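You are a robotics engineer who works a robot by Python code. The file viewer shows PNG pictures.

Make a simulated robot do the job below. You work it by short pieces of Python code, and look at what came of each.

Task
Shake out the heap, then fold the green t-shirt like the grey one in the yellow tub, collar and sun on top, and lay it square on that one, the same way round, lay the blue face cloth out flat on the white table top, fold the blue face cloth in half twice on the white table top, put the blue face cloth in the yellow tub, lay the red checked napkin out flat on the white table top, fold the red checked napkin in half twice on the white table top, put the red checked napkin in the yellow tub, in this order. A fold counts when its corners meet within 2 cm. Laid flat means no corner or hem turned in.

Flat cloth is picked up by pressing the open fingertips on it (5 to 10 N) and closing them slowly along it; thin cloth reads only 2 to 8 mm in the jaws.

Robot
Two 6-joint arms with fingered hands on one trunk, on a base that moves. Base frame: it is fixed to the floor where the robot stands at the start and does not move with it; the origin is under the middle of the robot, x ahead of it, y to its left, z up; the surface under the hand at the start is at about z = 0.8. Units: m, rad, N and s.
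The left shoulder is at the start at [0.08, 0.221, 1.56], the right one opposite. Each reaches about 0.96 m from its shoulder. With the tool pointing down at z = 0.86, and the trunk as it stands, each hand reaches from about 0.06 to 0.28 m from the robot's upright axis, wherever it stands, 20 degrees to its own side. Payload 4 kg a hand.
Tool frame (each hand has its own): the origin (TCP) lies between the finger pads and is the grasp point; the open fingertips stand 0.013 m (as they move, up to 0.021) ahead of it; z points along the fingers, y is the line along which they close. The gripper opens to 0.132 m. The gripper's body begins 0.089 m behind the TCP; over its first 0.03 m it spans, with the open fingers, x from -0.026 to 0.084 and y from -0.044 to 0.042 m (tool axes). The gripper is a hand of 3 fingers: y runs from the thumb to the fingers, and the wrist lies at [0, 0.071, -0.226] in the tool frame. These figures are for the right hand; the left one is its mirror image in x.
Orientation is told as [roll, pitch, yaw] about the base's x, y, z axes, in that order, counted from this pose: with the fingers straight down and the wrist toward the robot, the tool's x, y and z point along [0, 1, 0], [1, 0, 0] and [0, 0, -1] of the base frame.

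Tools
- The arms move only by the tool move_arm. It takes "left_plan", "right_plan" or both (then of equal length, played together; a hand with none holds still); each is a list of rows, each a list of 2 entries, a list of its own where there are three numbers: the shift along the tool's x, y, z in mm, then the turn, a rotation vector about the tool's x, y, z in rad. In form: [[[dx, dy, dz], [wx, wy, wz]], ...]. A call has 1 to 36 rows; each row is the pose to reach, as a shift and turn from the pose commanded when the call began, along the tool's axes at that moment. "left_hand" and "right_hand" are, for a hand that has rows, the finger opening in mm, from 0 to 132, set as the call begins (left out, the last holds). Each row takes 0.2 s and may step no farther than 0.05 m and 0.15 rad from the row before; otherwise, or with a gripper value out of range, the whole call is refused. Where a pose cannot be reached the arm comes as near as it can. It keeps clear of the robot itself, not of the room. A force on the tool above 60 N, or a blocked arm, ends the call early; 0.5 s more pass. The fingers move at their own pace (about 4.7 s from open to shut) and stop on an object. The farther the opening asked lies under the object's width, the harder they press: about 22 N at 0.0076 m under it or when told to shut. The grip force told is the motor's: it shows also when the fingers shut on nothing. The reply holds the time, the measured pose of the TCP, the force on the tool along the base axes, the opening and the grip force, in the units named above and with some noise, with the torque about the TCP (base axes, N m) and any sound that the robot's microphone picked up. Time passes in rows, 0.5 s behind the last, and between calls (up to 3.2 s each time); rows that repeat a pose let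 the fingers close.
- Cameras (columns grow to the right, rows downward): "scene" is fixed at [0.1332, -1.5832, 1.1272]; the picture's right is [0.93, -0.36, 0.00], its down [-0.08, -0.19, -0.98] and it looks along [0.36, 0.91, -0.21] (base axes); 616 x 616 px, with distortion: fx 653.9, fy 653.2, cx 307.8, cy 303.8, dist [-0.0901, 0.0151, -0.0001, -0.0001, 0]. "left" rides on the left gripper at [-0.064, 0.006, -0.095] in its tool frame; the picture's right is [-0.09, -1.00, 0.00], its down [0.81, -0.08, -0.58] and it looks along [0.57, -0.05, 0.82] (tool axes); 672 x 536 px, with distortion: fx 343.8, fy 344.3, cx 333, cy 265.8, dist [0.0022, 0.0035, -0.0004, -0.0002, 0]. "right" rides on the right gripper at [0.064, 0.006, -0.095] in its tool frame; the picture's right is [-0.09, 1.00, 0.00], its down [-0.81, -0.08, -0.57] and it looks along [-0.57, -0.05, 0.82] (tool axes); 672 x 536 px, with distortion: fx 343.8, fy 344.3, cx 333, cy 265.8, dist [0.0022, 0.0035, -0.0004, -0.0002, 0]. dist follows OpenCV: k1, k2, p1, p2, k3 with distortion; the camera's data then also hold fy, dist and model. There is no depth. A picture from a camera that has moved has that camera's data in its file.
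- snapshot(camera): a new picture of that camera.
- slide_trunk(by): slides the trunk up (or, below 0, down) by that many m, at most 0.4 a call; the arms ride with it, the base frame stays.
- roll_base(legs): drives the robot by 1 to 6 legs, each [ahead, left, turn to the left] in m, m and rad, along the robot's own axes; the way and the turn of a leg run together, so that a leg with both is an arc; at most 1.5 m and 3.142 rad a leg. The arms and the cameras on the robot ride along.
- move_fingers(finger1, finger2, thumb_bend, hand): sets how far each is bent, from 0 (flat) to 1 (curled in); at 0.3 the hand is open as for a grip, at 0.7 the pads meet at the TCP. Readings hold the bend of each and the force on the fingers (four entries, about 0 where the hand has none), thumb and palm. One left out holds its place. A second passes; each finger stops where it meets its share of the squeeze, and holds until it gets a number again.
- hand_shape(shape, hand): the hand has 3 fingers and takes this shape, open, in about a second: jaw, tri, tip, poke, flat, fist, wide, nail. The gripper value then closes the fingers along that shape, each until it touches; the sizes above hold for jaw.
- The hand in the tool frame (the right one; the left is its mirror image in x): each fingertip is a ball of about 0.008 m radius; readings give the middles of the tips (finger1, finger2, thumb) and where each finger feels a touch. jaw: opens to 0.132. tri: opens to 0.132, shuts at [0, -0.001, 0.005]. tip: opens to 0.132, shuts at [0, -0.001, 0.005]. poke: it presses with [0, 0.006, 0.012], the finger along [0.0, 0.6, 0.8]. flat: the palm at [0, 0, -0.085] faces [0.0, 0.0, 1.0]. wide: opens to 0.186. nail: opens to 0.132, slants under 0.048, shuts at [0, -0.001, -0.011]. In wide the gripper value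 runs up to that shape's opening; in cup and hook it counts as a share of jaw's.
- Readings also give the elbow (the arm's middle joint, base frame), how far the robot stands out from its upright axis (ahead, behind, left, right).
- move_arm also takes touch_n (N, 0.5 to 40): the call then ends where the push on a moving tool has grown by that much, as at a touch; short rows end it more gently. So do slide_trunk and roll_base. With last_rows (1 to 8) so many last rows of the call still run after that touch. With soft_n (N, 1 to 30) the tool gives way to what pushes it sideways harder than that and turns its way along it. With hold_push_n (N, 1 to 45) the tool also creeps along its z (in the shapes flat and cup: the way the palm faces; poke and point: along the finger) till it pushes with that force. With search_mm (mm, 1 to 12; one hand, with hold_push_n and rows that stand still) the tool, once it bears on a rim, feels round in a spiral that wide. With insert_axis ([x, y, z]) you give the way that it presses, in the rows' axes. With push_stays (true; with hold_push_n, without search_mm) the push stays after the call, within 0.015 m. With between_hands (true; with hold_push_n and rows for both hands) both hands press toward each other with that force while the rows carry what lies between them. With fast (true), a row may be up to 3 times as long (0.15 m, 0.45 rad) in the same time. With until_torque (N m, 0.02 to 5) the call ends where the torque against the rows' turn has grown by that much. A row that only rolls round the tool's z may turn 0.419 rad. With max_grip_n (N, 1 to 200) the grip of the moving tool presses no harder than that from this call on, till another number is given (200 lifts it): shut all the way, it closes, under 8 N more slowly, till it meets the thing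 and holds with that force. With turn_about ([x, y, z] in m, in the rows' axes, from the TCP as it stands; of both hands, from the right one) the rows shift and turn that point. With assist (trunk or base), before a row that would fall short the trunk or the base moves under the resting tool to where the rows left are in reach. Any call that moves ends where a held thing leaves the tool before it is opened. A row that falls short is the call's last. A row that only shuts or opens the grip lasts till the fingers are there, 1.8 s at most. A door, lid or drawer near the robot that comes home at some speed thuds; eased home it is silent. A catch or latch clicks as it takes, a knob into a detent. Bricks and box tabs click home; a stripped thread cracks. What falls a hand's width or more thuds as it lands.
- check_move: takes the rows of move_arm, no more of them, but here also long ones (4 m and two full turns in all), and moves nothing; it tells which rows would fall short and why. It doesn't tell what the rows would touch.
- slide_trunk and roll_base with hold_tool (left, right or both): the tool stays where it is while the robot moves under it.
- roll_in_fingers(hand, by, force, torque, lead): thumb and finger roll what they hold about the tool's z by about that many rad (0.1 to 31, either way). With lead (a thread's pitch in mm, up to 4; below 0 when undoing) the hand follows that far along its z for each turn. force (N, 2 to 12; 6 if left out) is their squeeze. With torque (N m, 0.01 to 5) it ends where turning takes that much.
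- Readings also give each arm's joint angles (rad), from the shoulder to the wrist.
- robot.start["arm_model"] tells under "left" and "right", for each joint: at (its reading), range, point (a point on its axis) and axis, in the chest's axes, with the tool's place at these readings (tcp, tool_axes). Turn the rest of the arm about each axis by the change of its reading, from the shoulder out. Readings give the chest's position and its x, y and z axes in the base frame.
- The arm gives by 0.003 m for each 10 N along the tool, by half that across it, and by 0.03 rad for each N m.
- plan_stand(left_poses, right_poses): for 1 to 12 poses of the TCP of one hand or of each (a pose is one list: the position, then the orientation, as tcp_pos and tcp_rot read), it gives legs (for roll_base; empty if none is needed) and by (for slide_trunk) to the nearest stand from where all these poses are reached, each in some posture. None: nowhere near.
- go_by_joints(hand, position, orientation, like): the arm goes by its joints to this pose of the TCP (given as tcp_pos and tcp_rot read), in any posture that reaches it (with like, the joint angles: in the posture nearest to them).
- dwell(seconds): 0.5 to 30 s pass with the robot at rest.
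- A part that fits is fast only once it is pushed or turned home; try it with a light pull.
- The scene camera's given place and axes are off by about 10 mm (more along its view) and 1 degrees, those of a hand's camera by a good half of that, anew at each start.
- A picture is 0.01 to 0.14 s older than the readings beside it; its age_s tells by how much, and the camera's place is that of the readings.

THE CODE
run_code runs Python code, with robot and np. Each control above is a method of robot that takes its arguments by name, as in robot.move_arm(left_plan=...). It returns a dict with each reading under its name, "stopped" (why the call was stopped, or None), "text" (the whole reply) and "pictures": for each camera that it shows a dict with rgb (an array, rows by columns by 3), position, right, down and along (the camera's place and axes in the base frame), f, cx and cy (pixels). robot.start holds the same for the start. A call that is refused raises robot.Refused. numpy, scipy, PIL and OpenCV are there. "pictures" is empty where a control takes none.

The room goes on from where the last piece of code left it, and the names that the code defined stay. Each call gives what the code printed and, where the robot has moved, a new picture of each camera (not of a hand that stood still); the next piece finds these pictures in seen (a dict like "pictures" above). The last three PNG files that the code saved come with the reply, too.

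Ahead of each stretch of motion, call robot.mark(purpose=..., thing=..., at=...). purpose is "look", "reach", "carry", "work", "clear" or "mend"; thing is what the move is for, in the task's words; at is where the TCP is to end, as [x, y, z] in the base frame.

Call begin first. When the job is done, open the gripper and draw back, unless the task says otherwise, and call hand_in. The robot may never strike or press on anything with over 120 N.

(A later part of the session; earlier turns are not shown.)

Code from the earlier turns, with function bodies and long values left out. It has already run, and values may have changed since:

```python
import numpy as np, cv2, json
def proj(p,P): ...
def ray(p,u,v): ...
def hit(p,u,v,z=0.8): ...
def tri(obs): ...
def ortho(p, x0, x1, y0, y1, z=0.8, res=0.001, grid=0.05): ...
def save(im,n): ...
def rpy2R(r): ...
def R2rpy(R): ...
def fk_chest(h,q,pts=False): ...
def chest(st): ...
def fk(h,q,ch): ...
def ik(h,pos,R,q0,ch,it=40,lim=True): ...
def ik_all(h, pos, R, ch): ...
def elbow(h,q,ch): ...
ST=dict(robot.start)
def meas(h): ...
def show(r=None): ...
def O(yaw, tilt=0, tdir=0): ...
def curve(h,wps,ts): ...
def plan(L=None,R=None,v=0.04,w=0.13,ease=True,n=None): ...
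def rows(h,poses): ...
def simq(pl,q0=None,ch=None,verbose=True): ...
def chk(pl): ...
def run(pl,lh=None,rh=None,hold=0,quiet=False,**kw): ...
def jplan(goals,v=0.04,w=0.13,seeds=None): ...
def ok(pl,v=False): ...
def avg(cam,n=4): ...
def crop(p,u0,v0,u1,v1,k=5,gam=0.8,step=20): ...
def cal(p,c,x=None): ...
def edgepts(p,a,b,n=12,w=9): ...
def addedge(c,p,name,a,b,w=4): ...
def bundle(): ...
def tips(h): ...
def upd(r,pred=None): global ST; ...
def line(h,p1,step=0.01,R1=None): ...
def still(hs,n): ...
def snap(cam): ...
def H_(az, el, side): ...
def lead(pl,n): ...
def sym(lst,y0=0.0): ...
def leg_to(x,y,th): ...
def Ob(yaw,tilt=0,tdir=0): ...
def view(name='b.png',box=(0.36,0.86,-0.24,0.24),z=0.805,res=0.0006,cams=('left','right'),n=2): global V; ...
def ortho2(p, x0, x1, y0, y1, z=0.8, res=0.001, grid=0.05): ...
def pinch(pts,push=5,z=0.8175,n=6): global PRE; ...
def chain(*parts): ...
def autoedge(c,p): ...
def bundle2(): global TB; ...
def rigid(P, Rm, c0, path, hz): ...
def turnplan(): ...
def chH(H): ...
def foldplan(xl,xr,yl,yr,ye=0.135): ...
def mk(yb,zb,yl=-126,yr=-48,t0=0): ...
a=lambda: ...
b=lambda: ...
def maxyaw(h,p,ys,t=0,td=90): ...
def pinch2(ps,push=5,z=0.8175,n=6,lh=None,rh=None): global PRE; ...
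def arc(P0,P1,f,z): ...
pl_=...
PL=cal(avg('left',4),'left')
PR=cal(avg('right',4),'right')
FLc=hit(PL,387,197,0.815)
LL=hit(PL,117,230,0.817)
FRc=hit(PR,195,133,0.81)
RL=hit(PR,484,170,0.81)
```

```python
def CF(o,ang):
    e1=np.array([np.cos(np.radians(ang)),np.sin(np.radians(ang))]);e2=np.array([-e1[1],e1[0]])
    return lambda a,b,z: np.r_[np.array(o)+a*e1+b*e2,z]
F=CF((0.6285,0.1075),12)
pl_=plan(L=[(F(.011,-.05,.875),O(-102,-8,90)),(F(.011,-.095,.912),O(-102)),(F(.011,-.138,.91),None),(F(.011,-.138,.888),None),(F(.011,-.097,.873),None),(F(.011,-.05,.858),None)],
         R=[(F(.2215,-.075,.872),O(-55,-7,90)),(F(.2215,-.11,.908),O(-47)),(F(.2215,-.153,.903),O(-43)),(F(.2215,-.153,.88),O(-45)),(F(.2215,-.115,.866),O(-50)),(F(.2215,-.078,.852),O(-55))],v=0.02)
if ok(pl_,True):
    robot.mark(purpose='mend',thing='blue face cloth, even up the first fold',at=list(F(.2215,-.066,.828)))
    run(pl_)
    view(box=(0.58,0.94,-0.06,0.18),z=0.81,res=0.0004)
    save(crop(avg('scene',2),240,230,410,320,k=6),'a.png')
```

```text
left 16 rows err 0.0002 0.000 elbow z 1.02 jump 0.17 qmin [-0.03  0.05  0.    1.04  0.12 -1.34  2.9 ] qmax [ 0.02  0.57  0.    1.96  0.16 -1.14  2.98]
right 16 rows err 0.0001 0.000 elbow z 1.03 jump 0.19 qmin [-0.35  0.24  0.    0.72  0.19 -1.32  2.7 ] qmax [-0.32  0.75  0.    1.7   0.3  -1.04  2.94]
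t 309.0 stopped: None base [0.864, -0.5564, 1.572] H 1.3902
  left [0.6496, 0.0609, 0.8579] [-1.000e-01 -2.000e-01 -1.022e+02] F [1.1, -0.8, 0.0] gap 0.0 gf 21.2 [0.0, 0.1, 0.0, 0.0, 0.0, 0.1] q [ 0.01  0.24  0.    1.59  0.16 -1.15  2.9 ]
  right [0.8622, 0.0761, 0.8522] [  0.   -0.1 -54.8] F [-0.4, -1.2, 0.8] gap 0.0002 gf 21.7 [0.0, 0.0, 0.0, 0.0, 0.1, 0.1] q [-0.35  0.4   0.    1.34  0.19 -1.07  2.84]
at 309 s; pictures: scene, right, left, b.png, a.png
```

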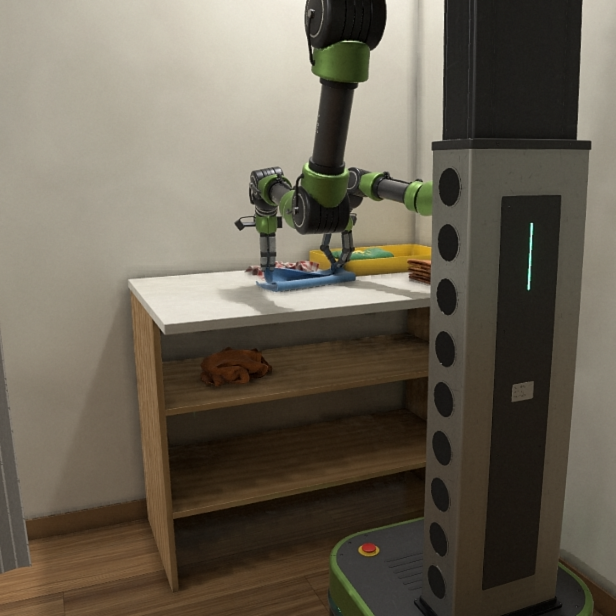

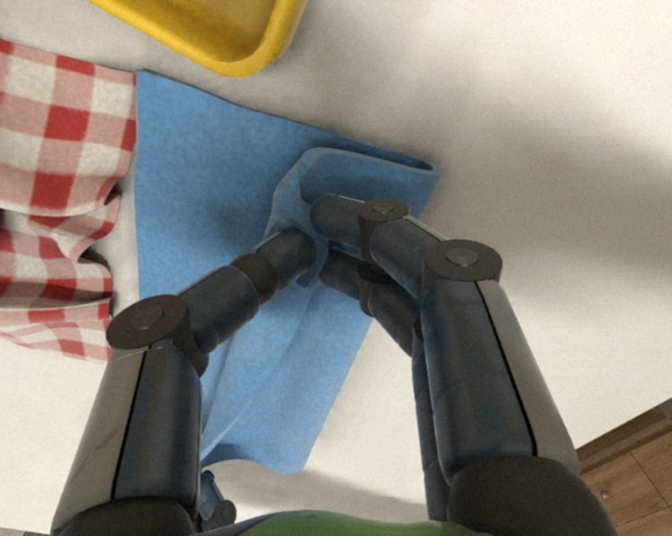

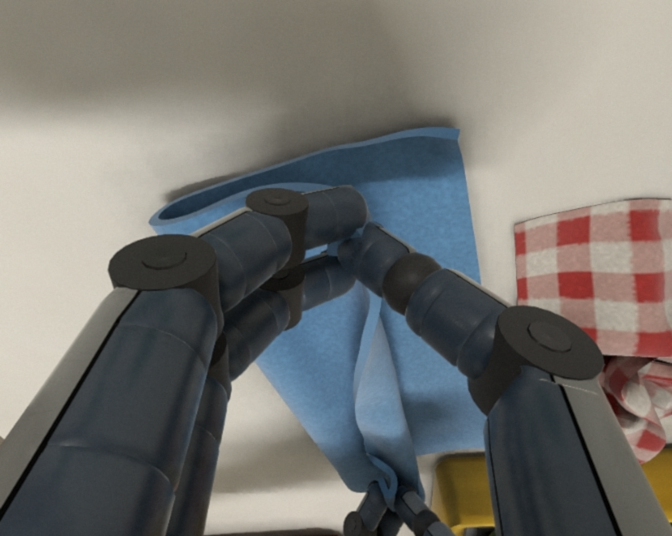

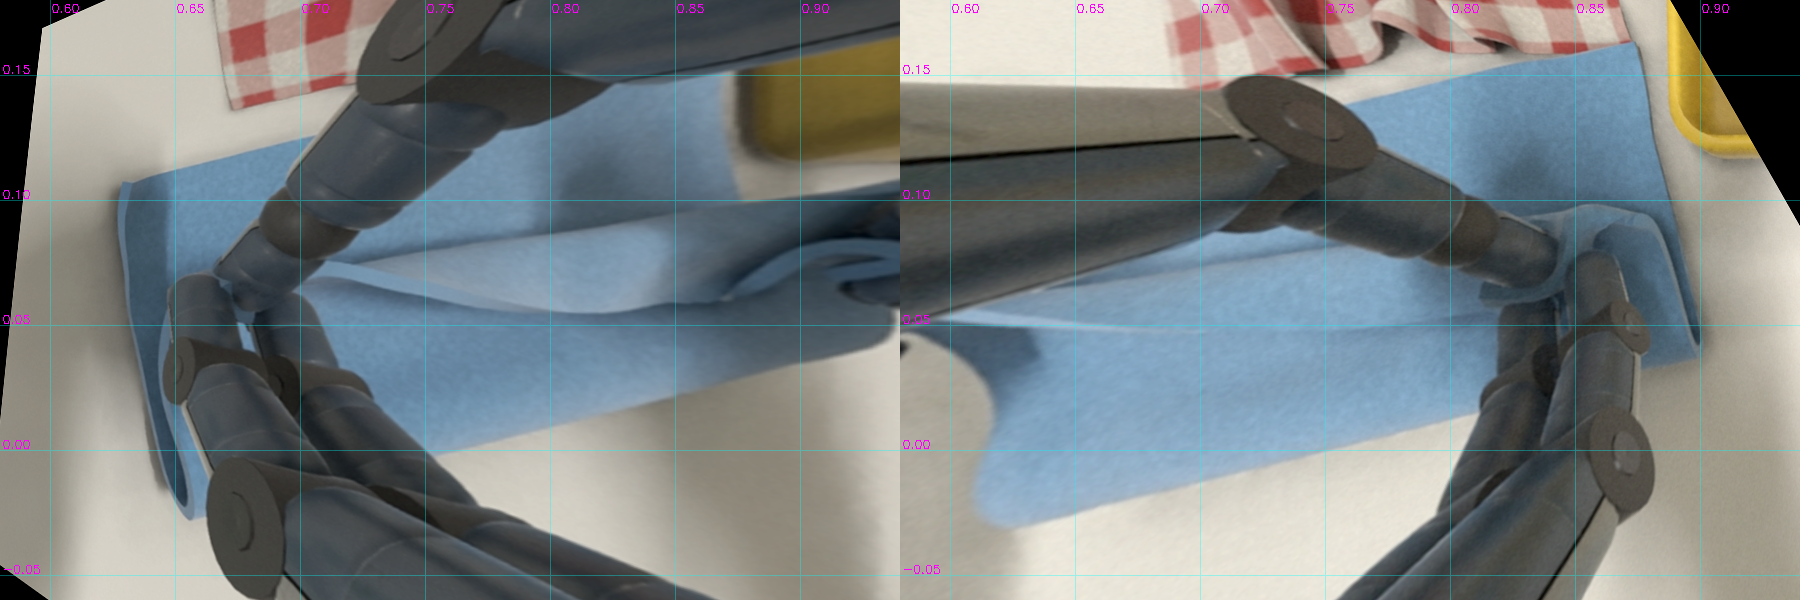

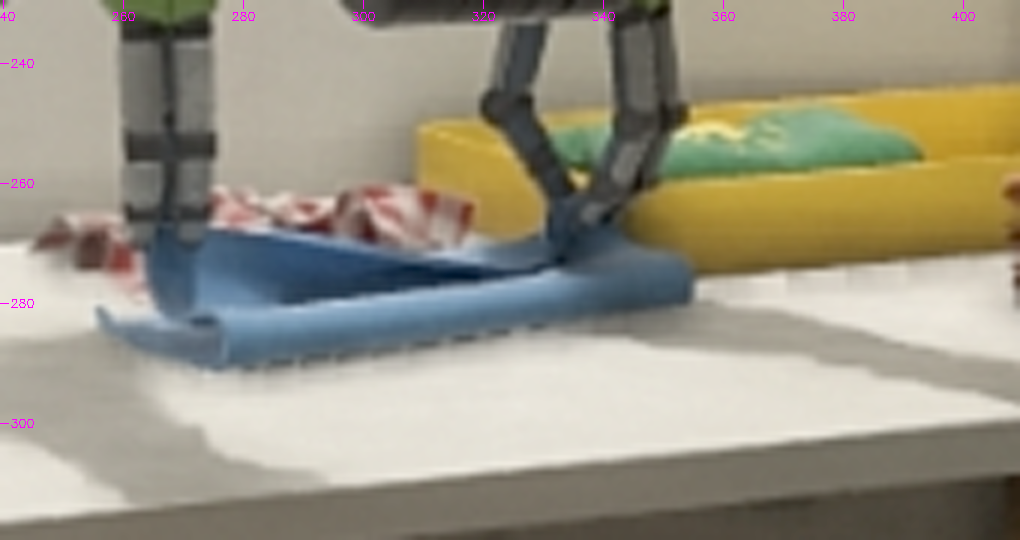

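```python
F=CF((0.63,0.107),12.9)
pl_=plan(L=[(F(.010,-.022,.852),O(-102,-8,90)),(F(.009,-.011,.828),O(-102,-20,90))],
         R=[(F(.2215,-.070,.845),O(-58,-8,90)),(F(.2215,-.065,.829),O(-61,-18,90))],v=0.008,w=0.07)
if ok(pl_,True):
    robot.mark(purpose='work',thing='blue face cloth, first fold',at=list(F(.009,-.011,.828)))
    run(pl_)
    view(box=(0.58,0.94,-0.06,0.18),z=0.81,res=0.0004)
    save(crop(avg('scene',2),240,230,410,320,k=6),'a.png')
```

```text
left 9 rows err 0.0000 0.000 elbow z 1.04 jump 0.11 qmin [ 0.01  0.27  0.    0.94  0.15 -1.23  2.9 ] qmax [ 0.03  0.62  0.    1.54  0.16 -1.15  2.91]
right 9 rows err 0.0002 0.000 elbow z 1.06 jump 0.10 qmin [-0.35  0.43  0.    0.75  0.2  -1.11  2.84] qmax [-0.31  0.72  0.    1.29  0.23 -1.06  2.93]
t 311.4 stopped: None base [0.864, -0.5564, 1.572] H 1.3902
  left [0.6413, 0.0987, 0.8284] [   4.7  -19.1 -102.8] F [0.1, 0.6, 0.9] gap 0.0 gf 21.9 [0.1, 0.1, 0.1, 0.0, 0.0, 0.0] q [ 0.03  0.59  0.    0.99  0.16 -1.24  2.91]
  right [0.8606, 0.0937, 0.8296] [ -9.  -15.8 -59.8] F [-1.3, -0.7, 2.0] gap 0.0002 gf 22.1 [0.1, 0.1, 0.1, 0.0, 0.1, 0.1] q [-0.31  0.7   0.    0.8   0.23 -1.11  2.94]
at 311 s; pictures: scene, right, left, b.png, a.png
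```

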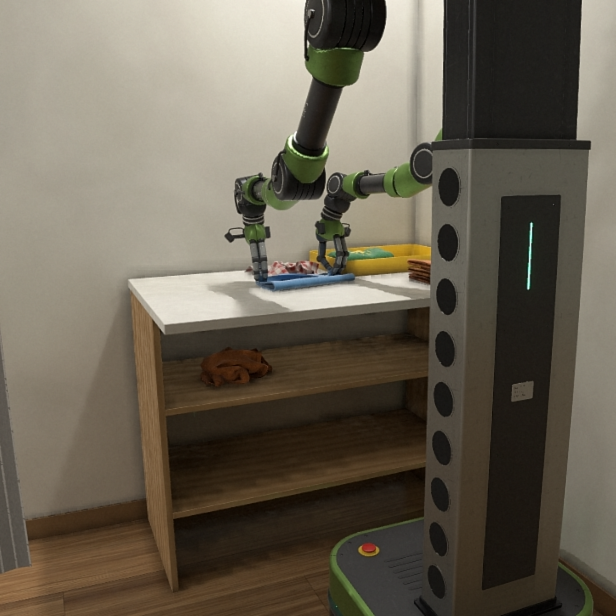

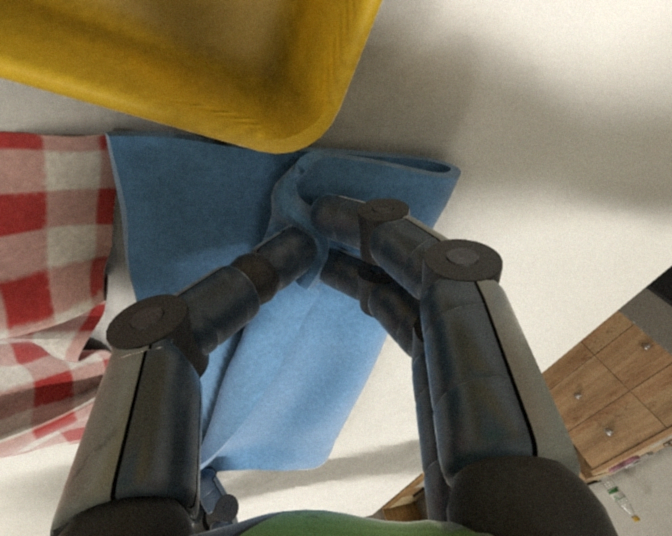

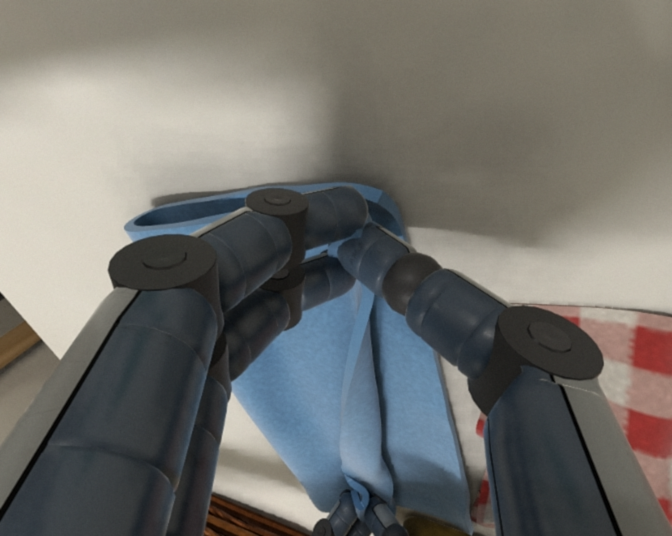

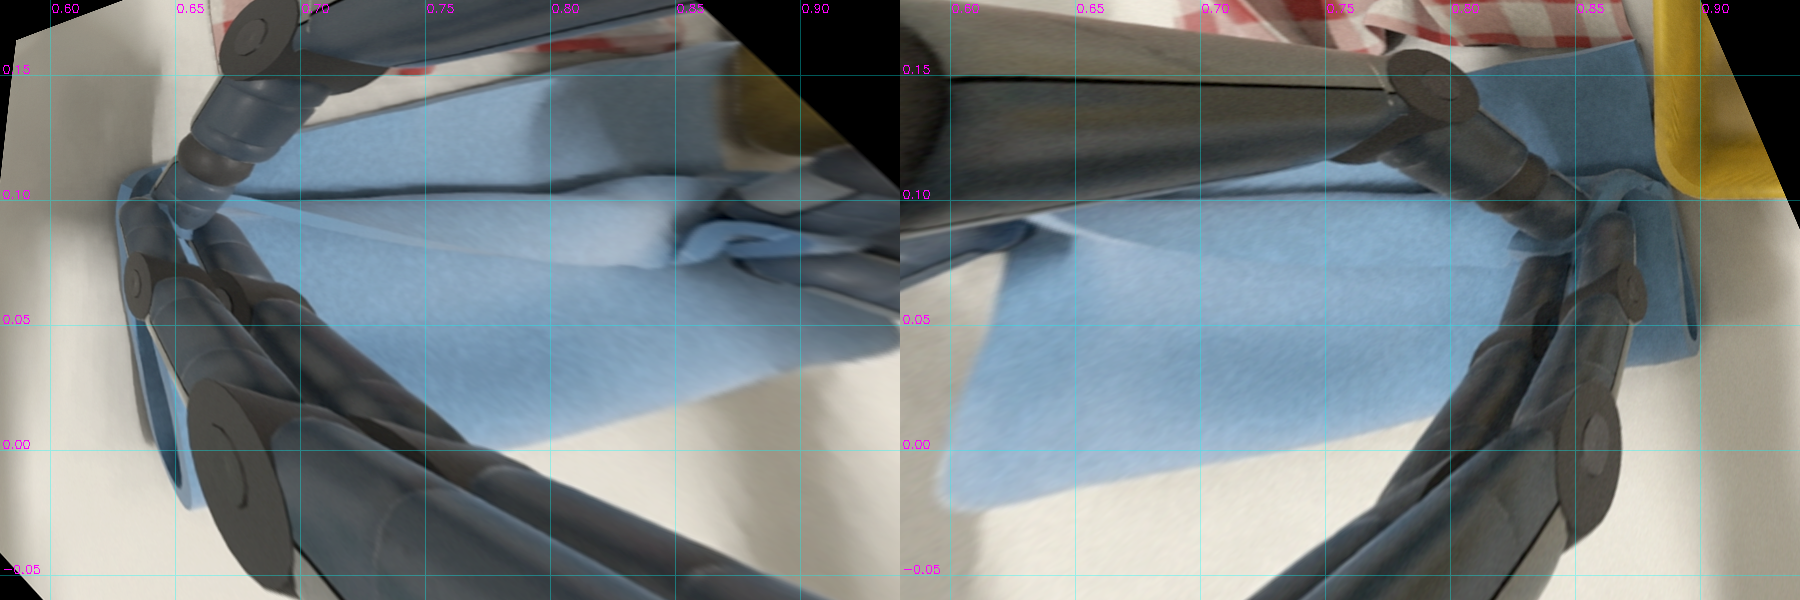

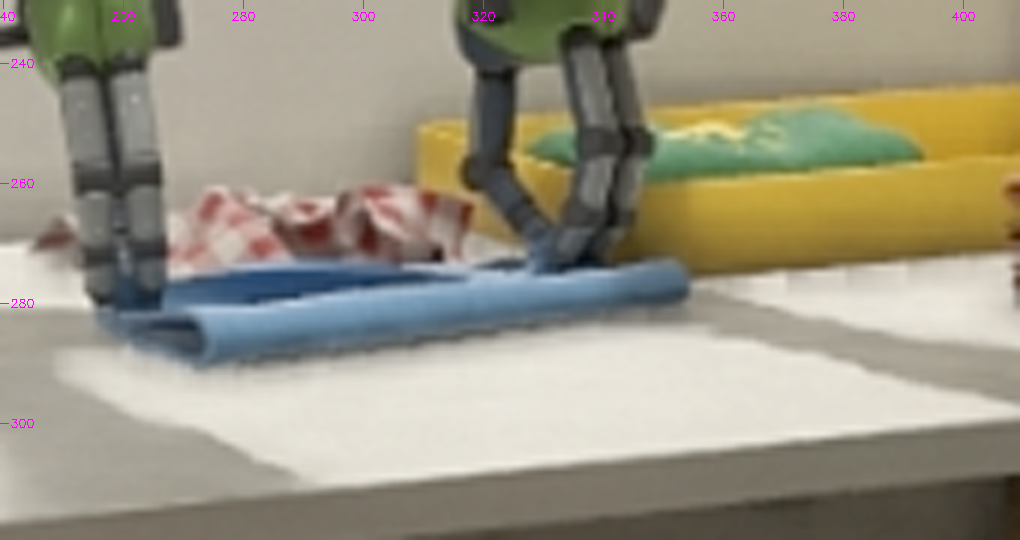

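```python
a=lambda: plan(L=[([0.641,0.101,0.828],None)],R=[([0.859,0.102,0.831],O(-61,-15,90))],n=4,ease=False)
b=lambda: plan(L=[([0.639,0.112,0.835],O(-102,-15,90)),([0.637,0.112,0.862],O(-104,-8,90))],R=[([0.855,0.128,0.831],O(-61,-9,90)),([0.851,0.15,0.836],O(-60,-2,90))],n=5,ease=False)
c=lambda: plan(L=[([0.64,0.07,0.90],O(-125))],R=[([0.845,0.125,0.90],O(-50))],v=0.025)
pl_=chain(a,b,c)
if ok(pl_,True):
    robot.mark(purpose='clear',thing='blue face cloth',at=[0.845,0.125,0.90])
    run(pl_,lh=28,rh=28)
    view(box=(0.58,0.94,-0.06,0.20),z=0.808,res=0.0004)
    save(crop(avg('scene',2),240,230,410,320,k=6),'a.png')
```

```text
left 14 rows err 0.0002 0.000 elbow z 1.05 jump 0.11 qmin [ 0.03  0.33  0.    0.94  0.16 -1.36  2.48] qmax [ 0.09  0.62  0.    1.58  0.43 -1.18  2.9 ]
right 14 rows err 0.0001 0.000 elbow z 1.10 jump 0.11 qmin [-0.34  0.59  0.    0.76  0.18 -1.11  2.74] qmax [-0.31  0.72  0.    1.17  0.26 -0.85  2.93]
t 314.7 stopped: None base [0.864, -0.5564, 1.572] H 1.3902
  left [0.6404, 0.0705, 0.8998] [   0.    -0.2 -124.9] F [0.8, 0.2, 0.3] gap 0.0277 gf 0.1 [0.0, 0.0, 0.0, 0.0, 0.0, 0.1] q [ 0.08  0.32  0.    1.6   0.43 -1.37  2.48]
  right [0.8449, 0.1247, 0.8998] [  0.2   0.2 -50.2] F [-0.5, -1.1, 0.5] gap 0.0283 gf 0.0 [0.0, 0.0, 0.1, 0.0, 0.0, 0.0] q [-0.34  0.57  0.    1.21  0.25 -1.12  2.75]
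at 315 s; pictures: scene, right, left, b.png, a.png
```

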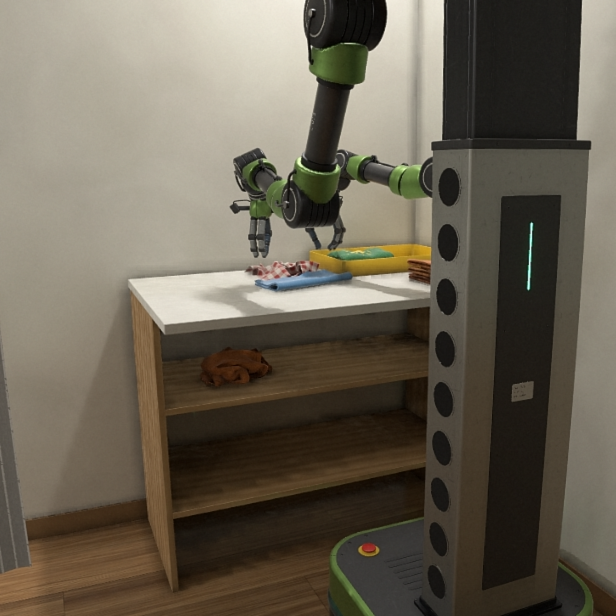

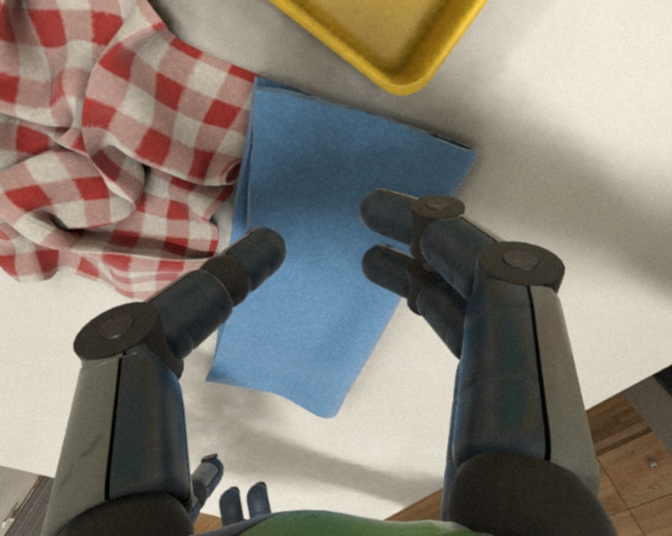

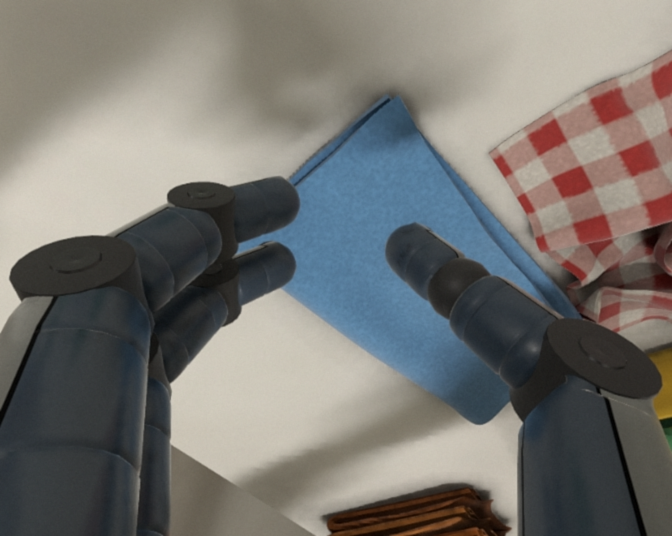

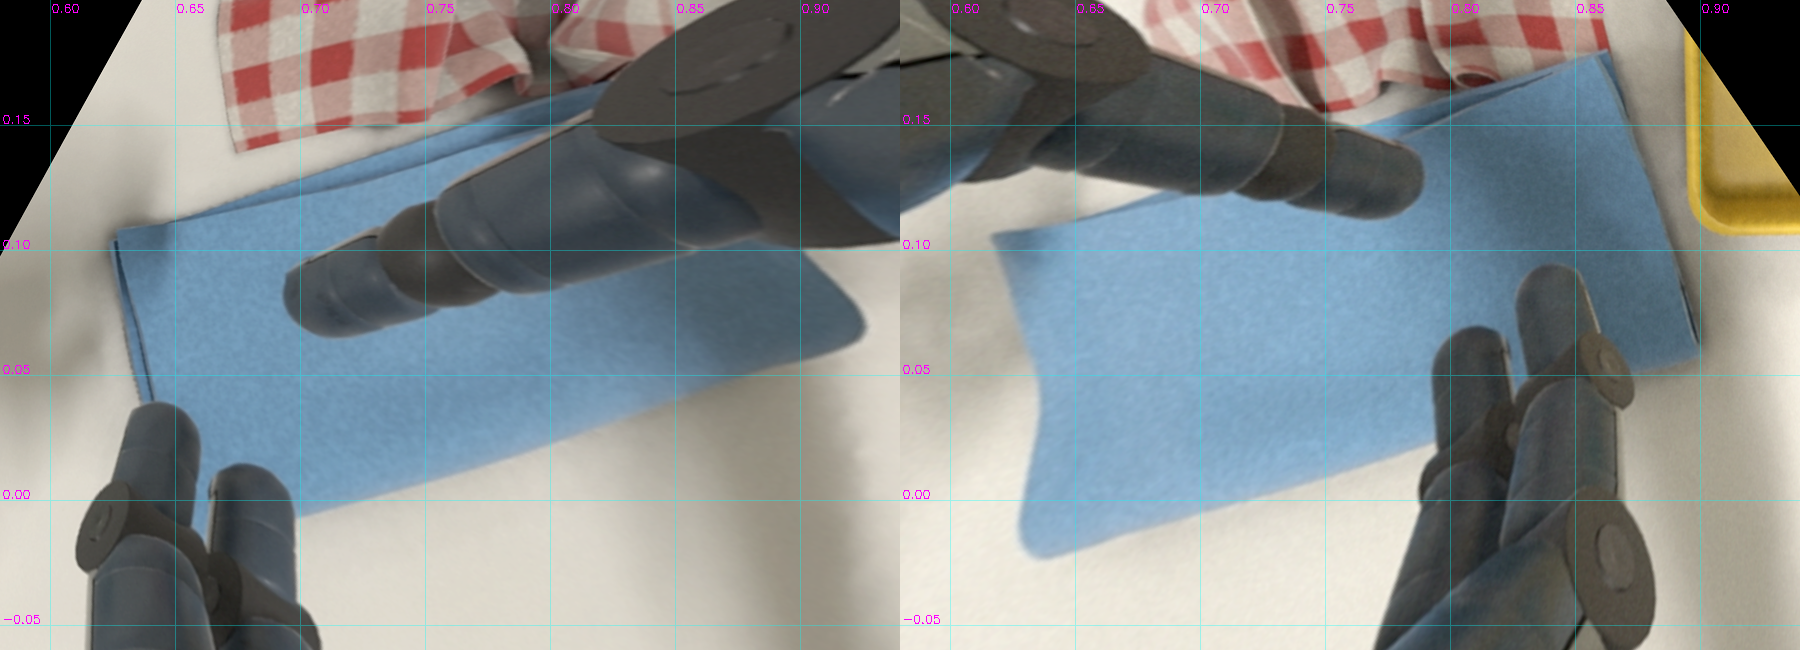

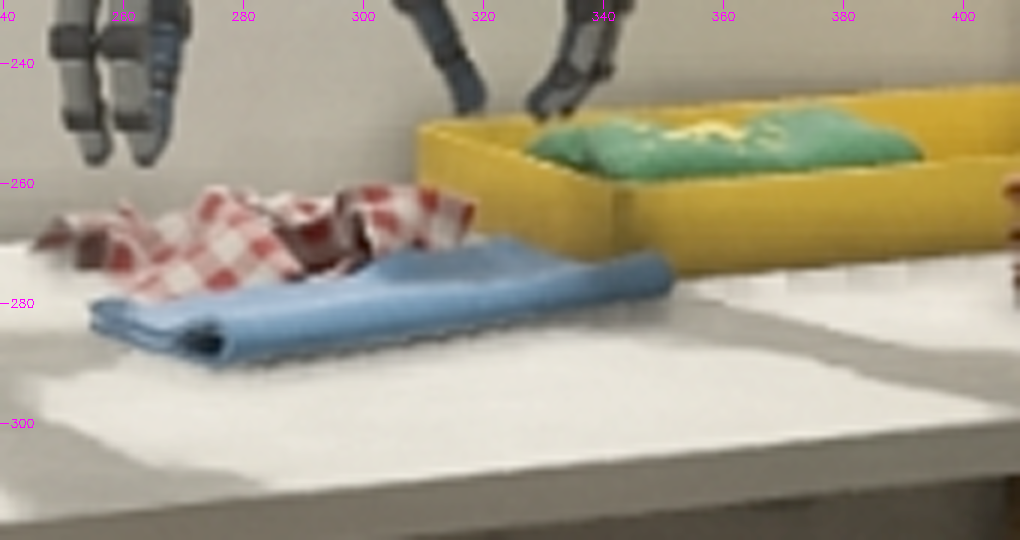

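```python
robot.mark(purpose='reach',thing='blue face cloth, short edge',at=[0.6555,0.05,0.818])
pl_=plan(L=[([0.65,0.054,0.865],O(-155)),([0.655,0.049,0.845],O(-166))],R=[([0.90,0.07,0.92],O(-30)),([0.935,0.03,0.925],O(-15))],v=0.03)
if ok(pl_,True):
    run(pl_,lh=34,rh=40)
    view(box=(0.58,0.78,-0.06,0.14),z=0.806,res=0.0003)
```

```text
left 8 rows err 0.0001 0.000 elbow z 1.05 jump 0.12 qmin [ 0.09  0.33  0.    1.36  0.46 -1.6   1.78] qmax [ 0.11  0.37  0.    1.57  0.69 -1.37  2.43]
right 8 rows err 0.0000 0.000 elbow z 1.05 jump 0.11 qmin [-0.33  0.36  0.    1.2   0.28 -1.63  2.14] qmax [-0.16  0.57  0.    1.61  0.63 -1.13  2.71]
t 316.8 stopped: None base [0.864, -0.5564, 1.572] H 1.3902
  left [0.655, 0.0486, 0.8447] [   0.2   -0.2 -166. ] F [-0.1, 0.8, 0.8] gap 0.0333 gf 0.0 [0.0, 0.1, 0.0, 0.1, 0.0, 0.0] q [ 0.11  0.35  0.    1.39  0.69 -1.61  1.79]
  right [0.936, 0.03, 0.9251] [ -0.1   0.3 -15.1] F [-0.6, -0.8, 0.8] gap 0.0398 gf 0.0 [0.1, 0.0, 0.0, 0.1, 0.1, 0.1] q [-0.16  0.35  0.    1.63  0.63 -1.63  2.14]
at 317 s; pictures: scene, right, left, b.png
```

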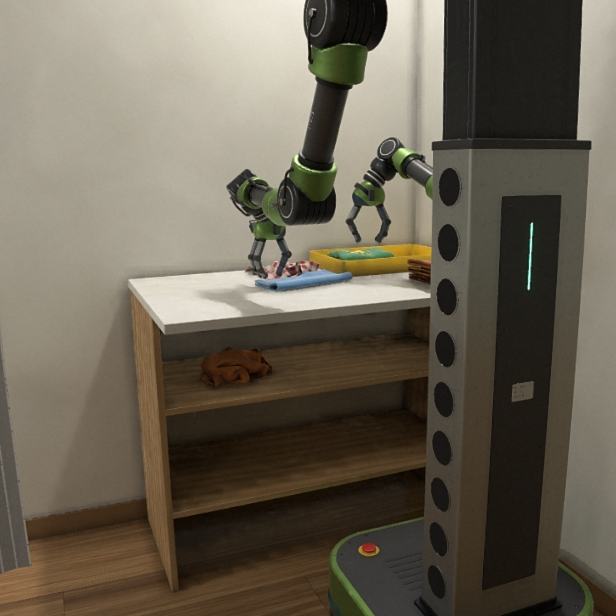

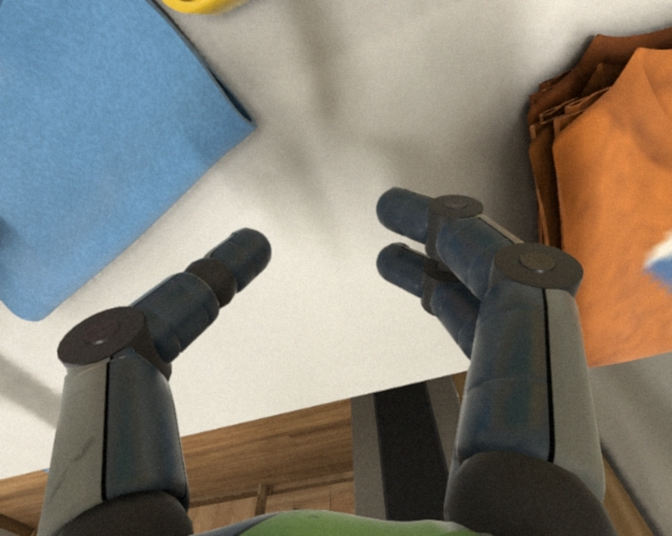

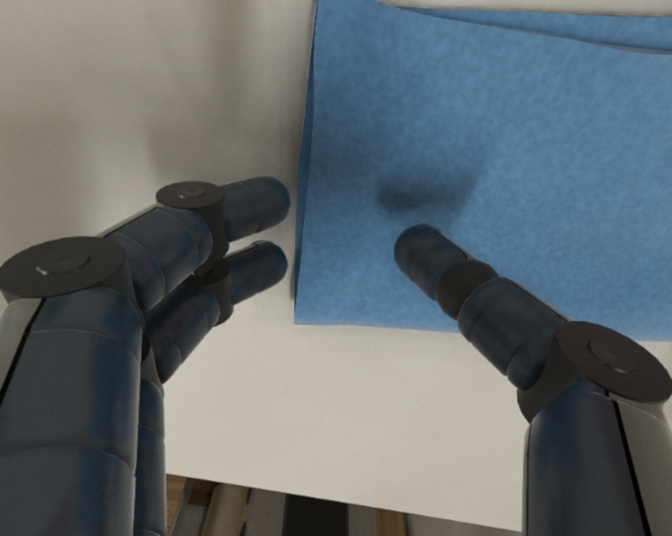

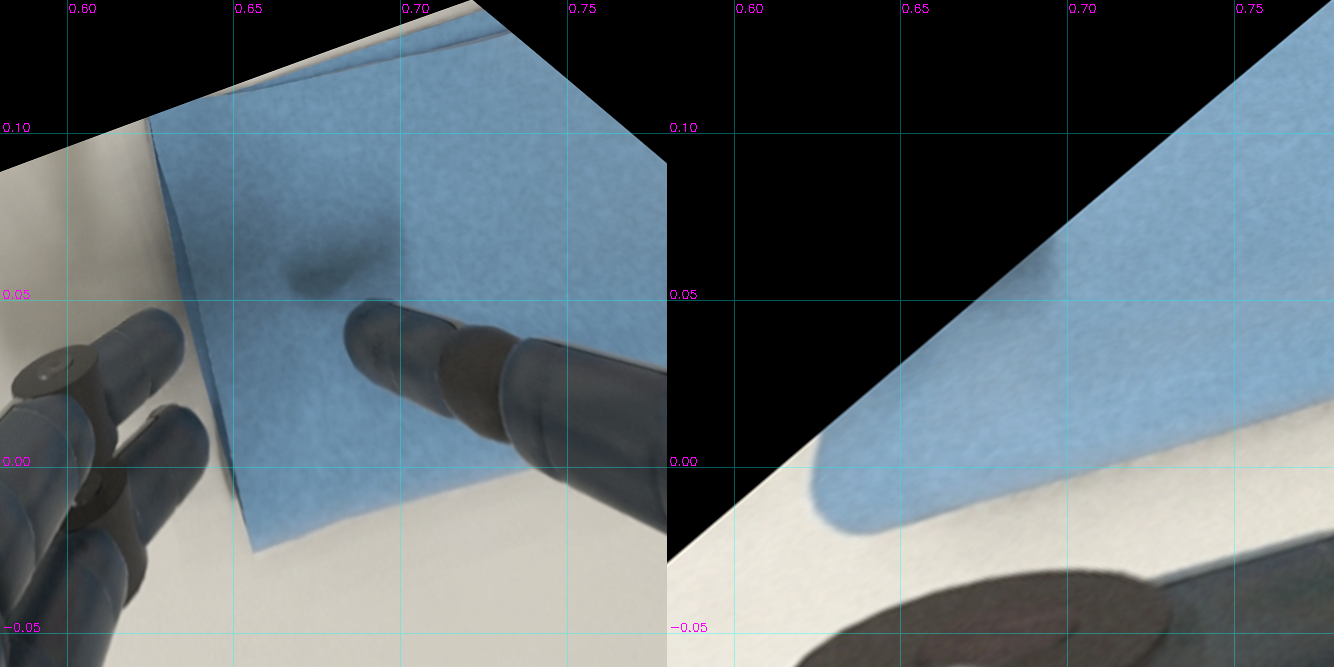

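```python
pinch2({'left':((0.653,0.050),O(-166,8,14))},push=8,z=0.819,n=7)
print(ST['left_fingertips'])
```

```text
t 318.6 stopped: None base [0.864, -0.5564, 1.572] H 1.3903
  left [0.653, 0.0504, 0.8174] [   0.    8. -166.] F [-1.0, 0.0, 7.0] gap 0.0337 gf 0.1 [2.5, 3.0, 0.0, 0.0, 0.1, 0.0] q [ 0.17  0.35  0.    1.28  0.83 -1.55  1.66]
  right [0.9354, 0.0293, 0.9256] [ -0.1   0.3 -14.6] F [-0.6, -0.5, 0.7] gap 0.0398 gf 0.0 [0.0, 0.0, 0.1, 0.1, 0.0, 0.1] q [-0.16  0.35  0.    1.63  0.64 -1.64  2.14]
t 322.0 stopped: None base [0.864, -0.5564, 1.572] H 1.3902
  left [0.6545, 0.0512, 0.8147] [-1.00e-01  8.30e+00 -1.66e+02] F [-0.2, -0.1, 8.1] gap 0.0049 gf 21.9 [0.0, 0.0, 0.0, 0.0, 0.1, 0.1] q [ 0.17  0.35  0.    1.26  0.84 -1.54  1.65]
  right [0.9355, 0.0295, 0.9255] [ -0.1   0.3 -14.6] F [-0.7, -0.6, 0.7] gap 0.0398 gf 0.1 [0.1, 0.0, 0.1, 0.1, 0.1, 0.1] q [-0.16  0.35  0.    1.63  0.64 -1.64  2.14]
[[-0.0118, 0.0032, 0.005], [0.0114, 0.0012, 0.0037], [0.0002, -0.0154, 0.0027]]
at 322 s; pictures: scene, left, a.png
```

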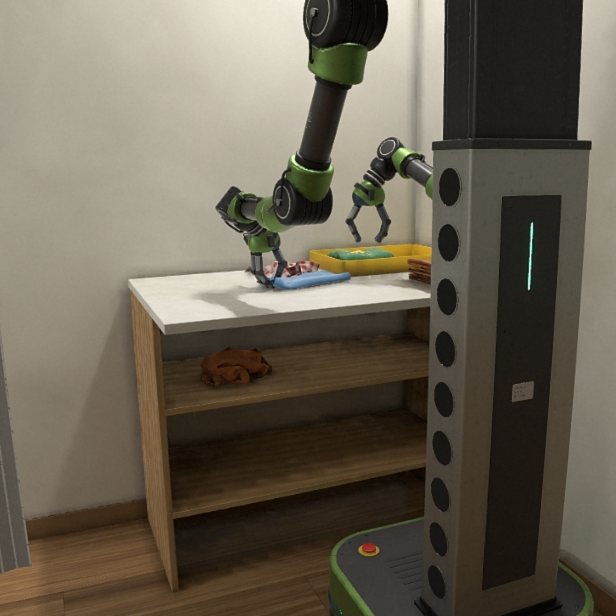

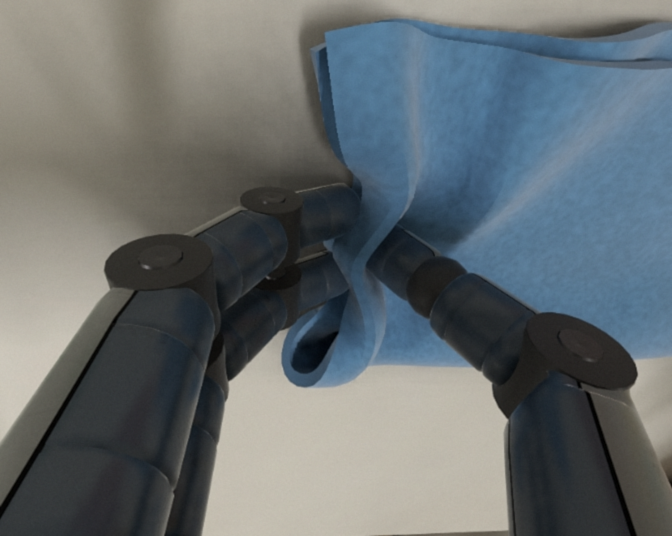

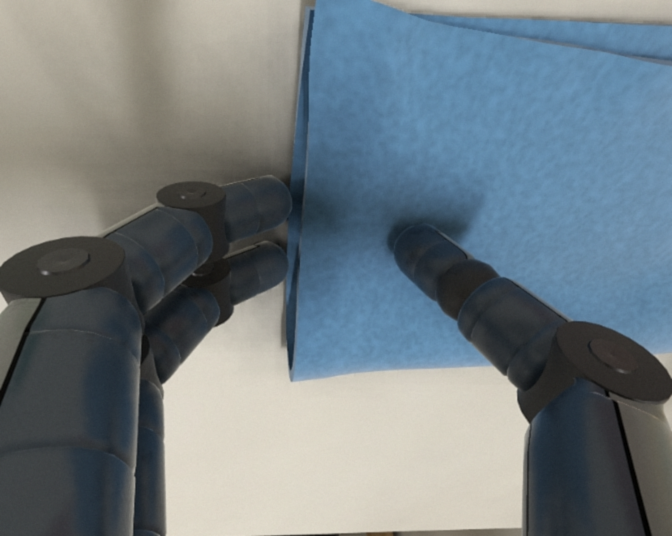

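```python
pl_=plan(L=[([0.64,0.043,0.83],O(-164,5,14)),([0.552,-0.015,0.835],O(-158,0,14)),([0.553,-0.015,0.86],O(-158))],v=0.018)
if ok(pl_,True):
    robot.mark(purpose='work',thing='blue face cloth, second fold',at=[0.78,0.07,0.84])
    run(pl_)
    view(box=(0.48,0.90,-0.12,0.20),z=0.808,res=0.0005)
    save(crop(avg('scene',2),210,230,380,320,k=6),'a.png')
```

```text
left 11 rows err 0.0001 0.000 elbow z 1.03 jump 0.05 qmin [ 0.17  0.23  0.    1.26  0.7  -1.74  1.67] qmax [ 0.34  0.36  0.    1.59  0.82 -1.55  1.77]
t 324.8 stopped: None base [0.864, -0.5564, 1.572] H 1.3902
  left [0.5528, -0.0154, 0.8567] [-1.00e-01 -2.00e-01 -1.58e+02] F [0.1, -0.3, 0.2] gap 0.0043 gf 22.3 [0.0, 0.1, 0.0, 0.0, 0.0, 0.0] q [ 0.34  0.22  0.    1.61  0.71 -1.74  1.77]
  right [0.9352, 0.03, 0.9253] [ -0.2   0.3 -14.6] F [-0.6, -0.5, 0.7] gap 0.0398 gf 0.1 [0.0, 0.1, 0.0, 0.1, 0.1, 0.0] q [-0.16  0.35  0.    1.63  0.64 -1.64  2.14]
at 325 s; pictures: scene, left, b.png, a.png
```

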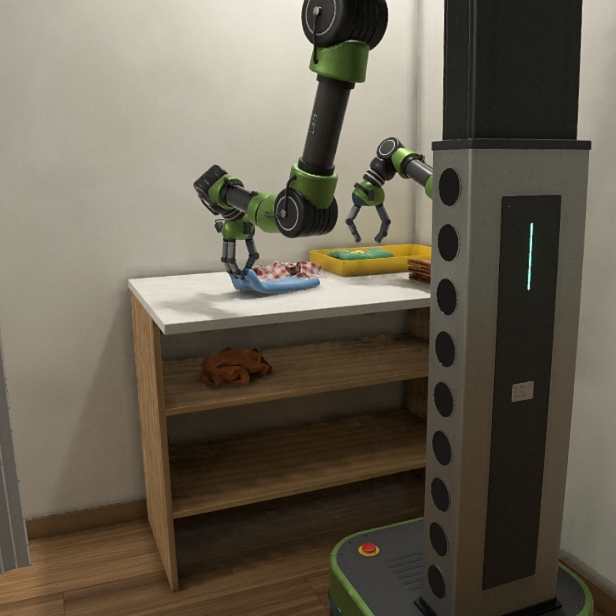

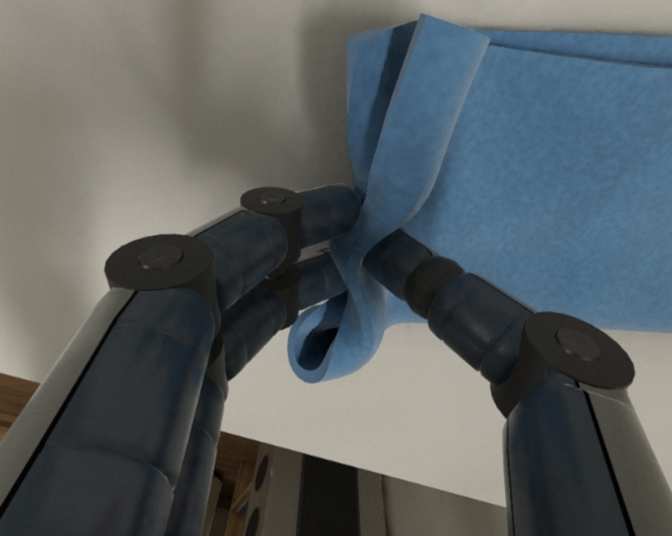

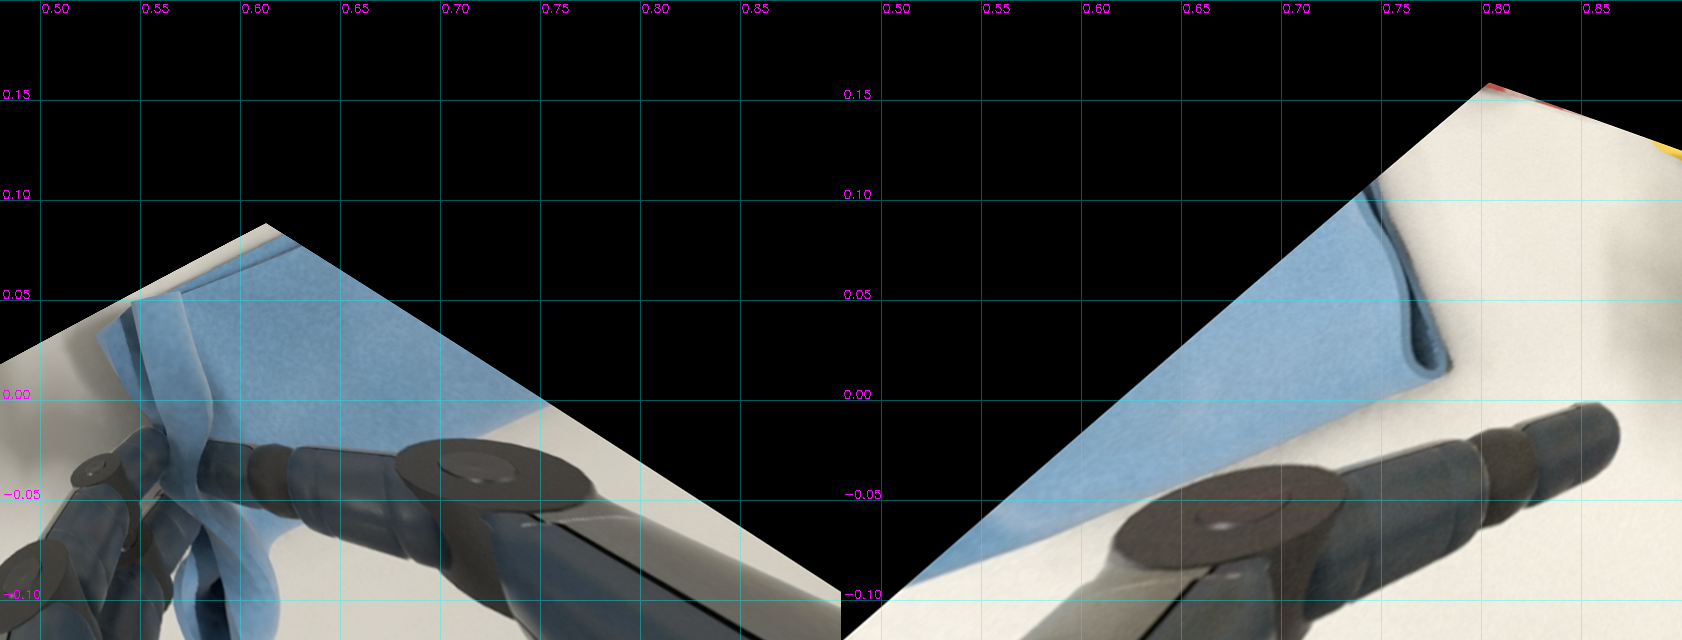

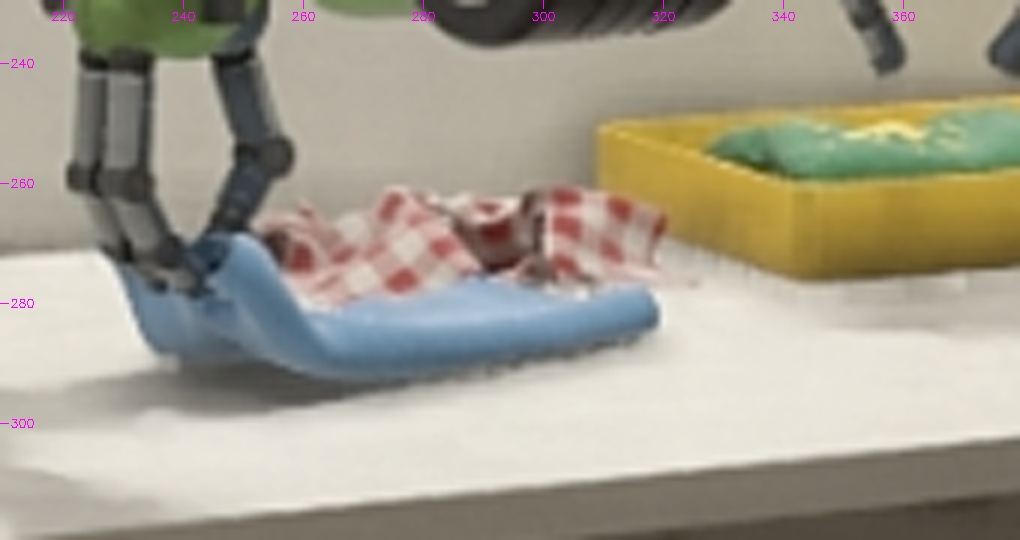

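```python
F=CF((0.759,0.0705),22.5)
pl_=plan(L=[(F(-.205,0,.885),O(-157.5)),(F(-.165,0,.902),None),(F(-.12,0,.90),None),(F(-.068,0,.876),O(-157.5,6,202.5))],v=0.015)
if ok(pl_,True):
    run(pl_)
    view(box=(0.52,0.88,-0.10,0.20),z=0.808,res=0.0004)
    save(crop(avg('scene',2),210,230,380,320,k=6),'a.png')
```

```text
left 14 rows err 0.0002 0.000 elbow z 1.03 jump 0.04 qmin [-0.02  0.23  0.    1.49  0.54 -1.76  1.78] qmax [ 0.33  0.36  0.    1.67  0.71 -1.58  2.06]
t 328.1 stopped: None base [0.864, -0.5564, 1.572] H 1.3902
  left [0.6964, 0.0447, 0.8764] [   0.    -5.9 -157.5] F [-0.6, 0.4, 0.8] gap 0.0043 gf 22.0 [0.1, 0.1, 0.0, 0.0, 0.0, 0.0] q [-0.02  0.34  0.    1.51  0.54 -1.58  2.07]
  right [0.9356, 0.0299, 0.9253] [ -0.2   0.3 -14.6] F [-0.7, -0.7, 1.1] gap 0.0398 gf 0.0 [0.1, 0.1, 0.0, 0.0, 0.0, 0.1] q [-0.16  0.35  0.    1.63  0.64 -1.64  2.14]
at 328 s; pictures: scene, left, b.png, a.png
```

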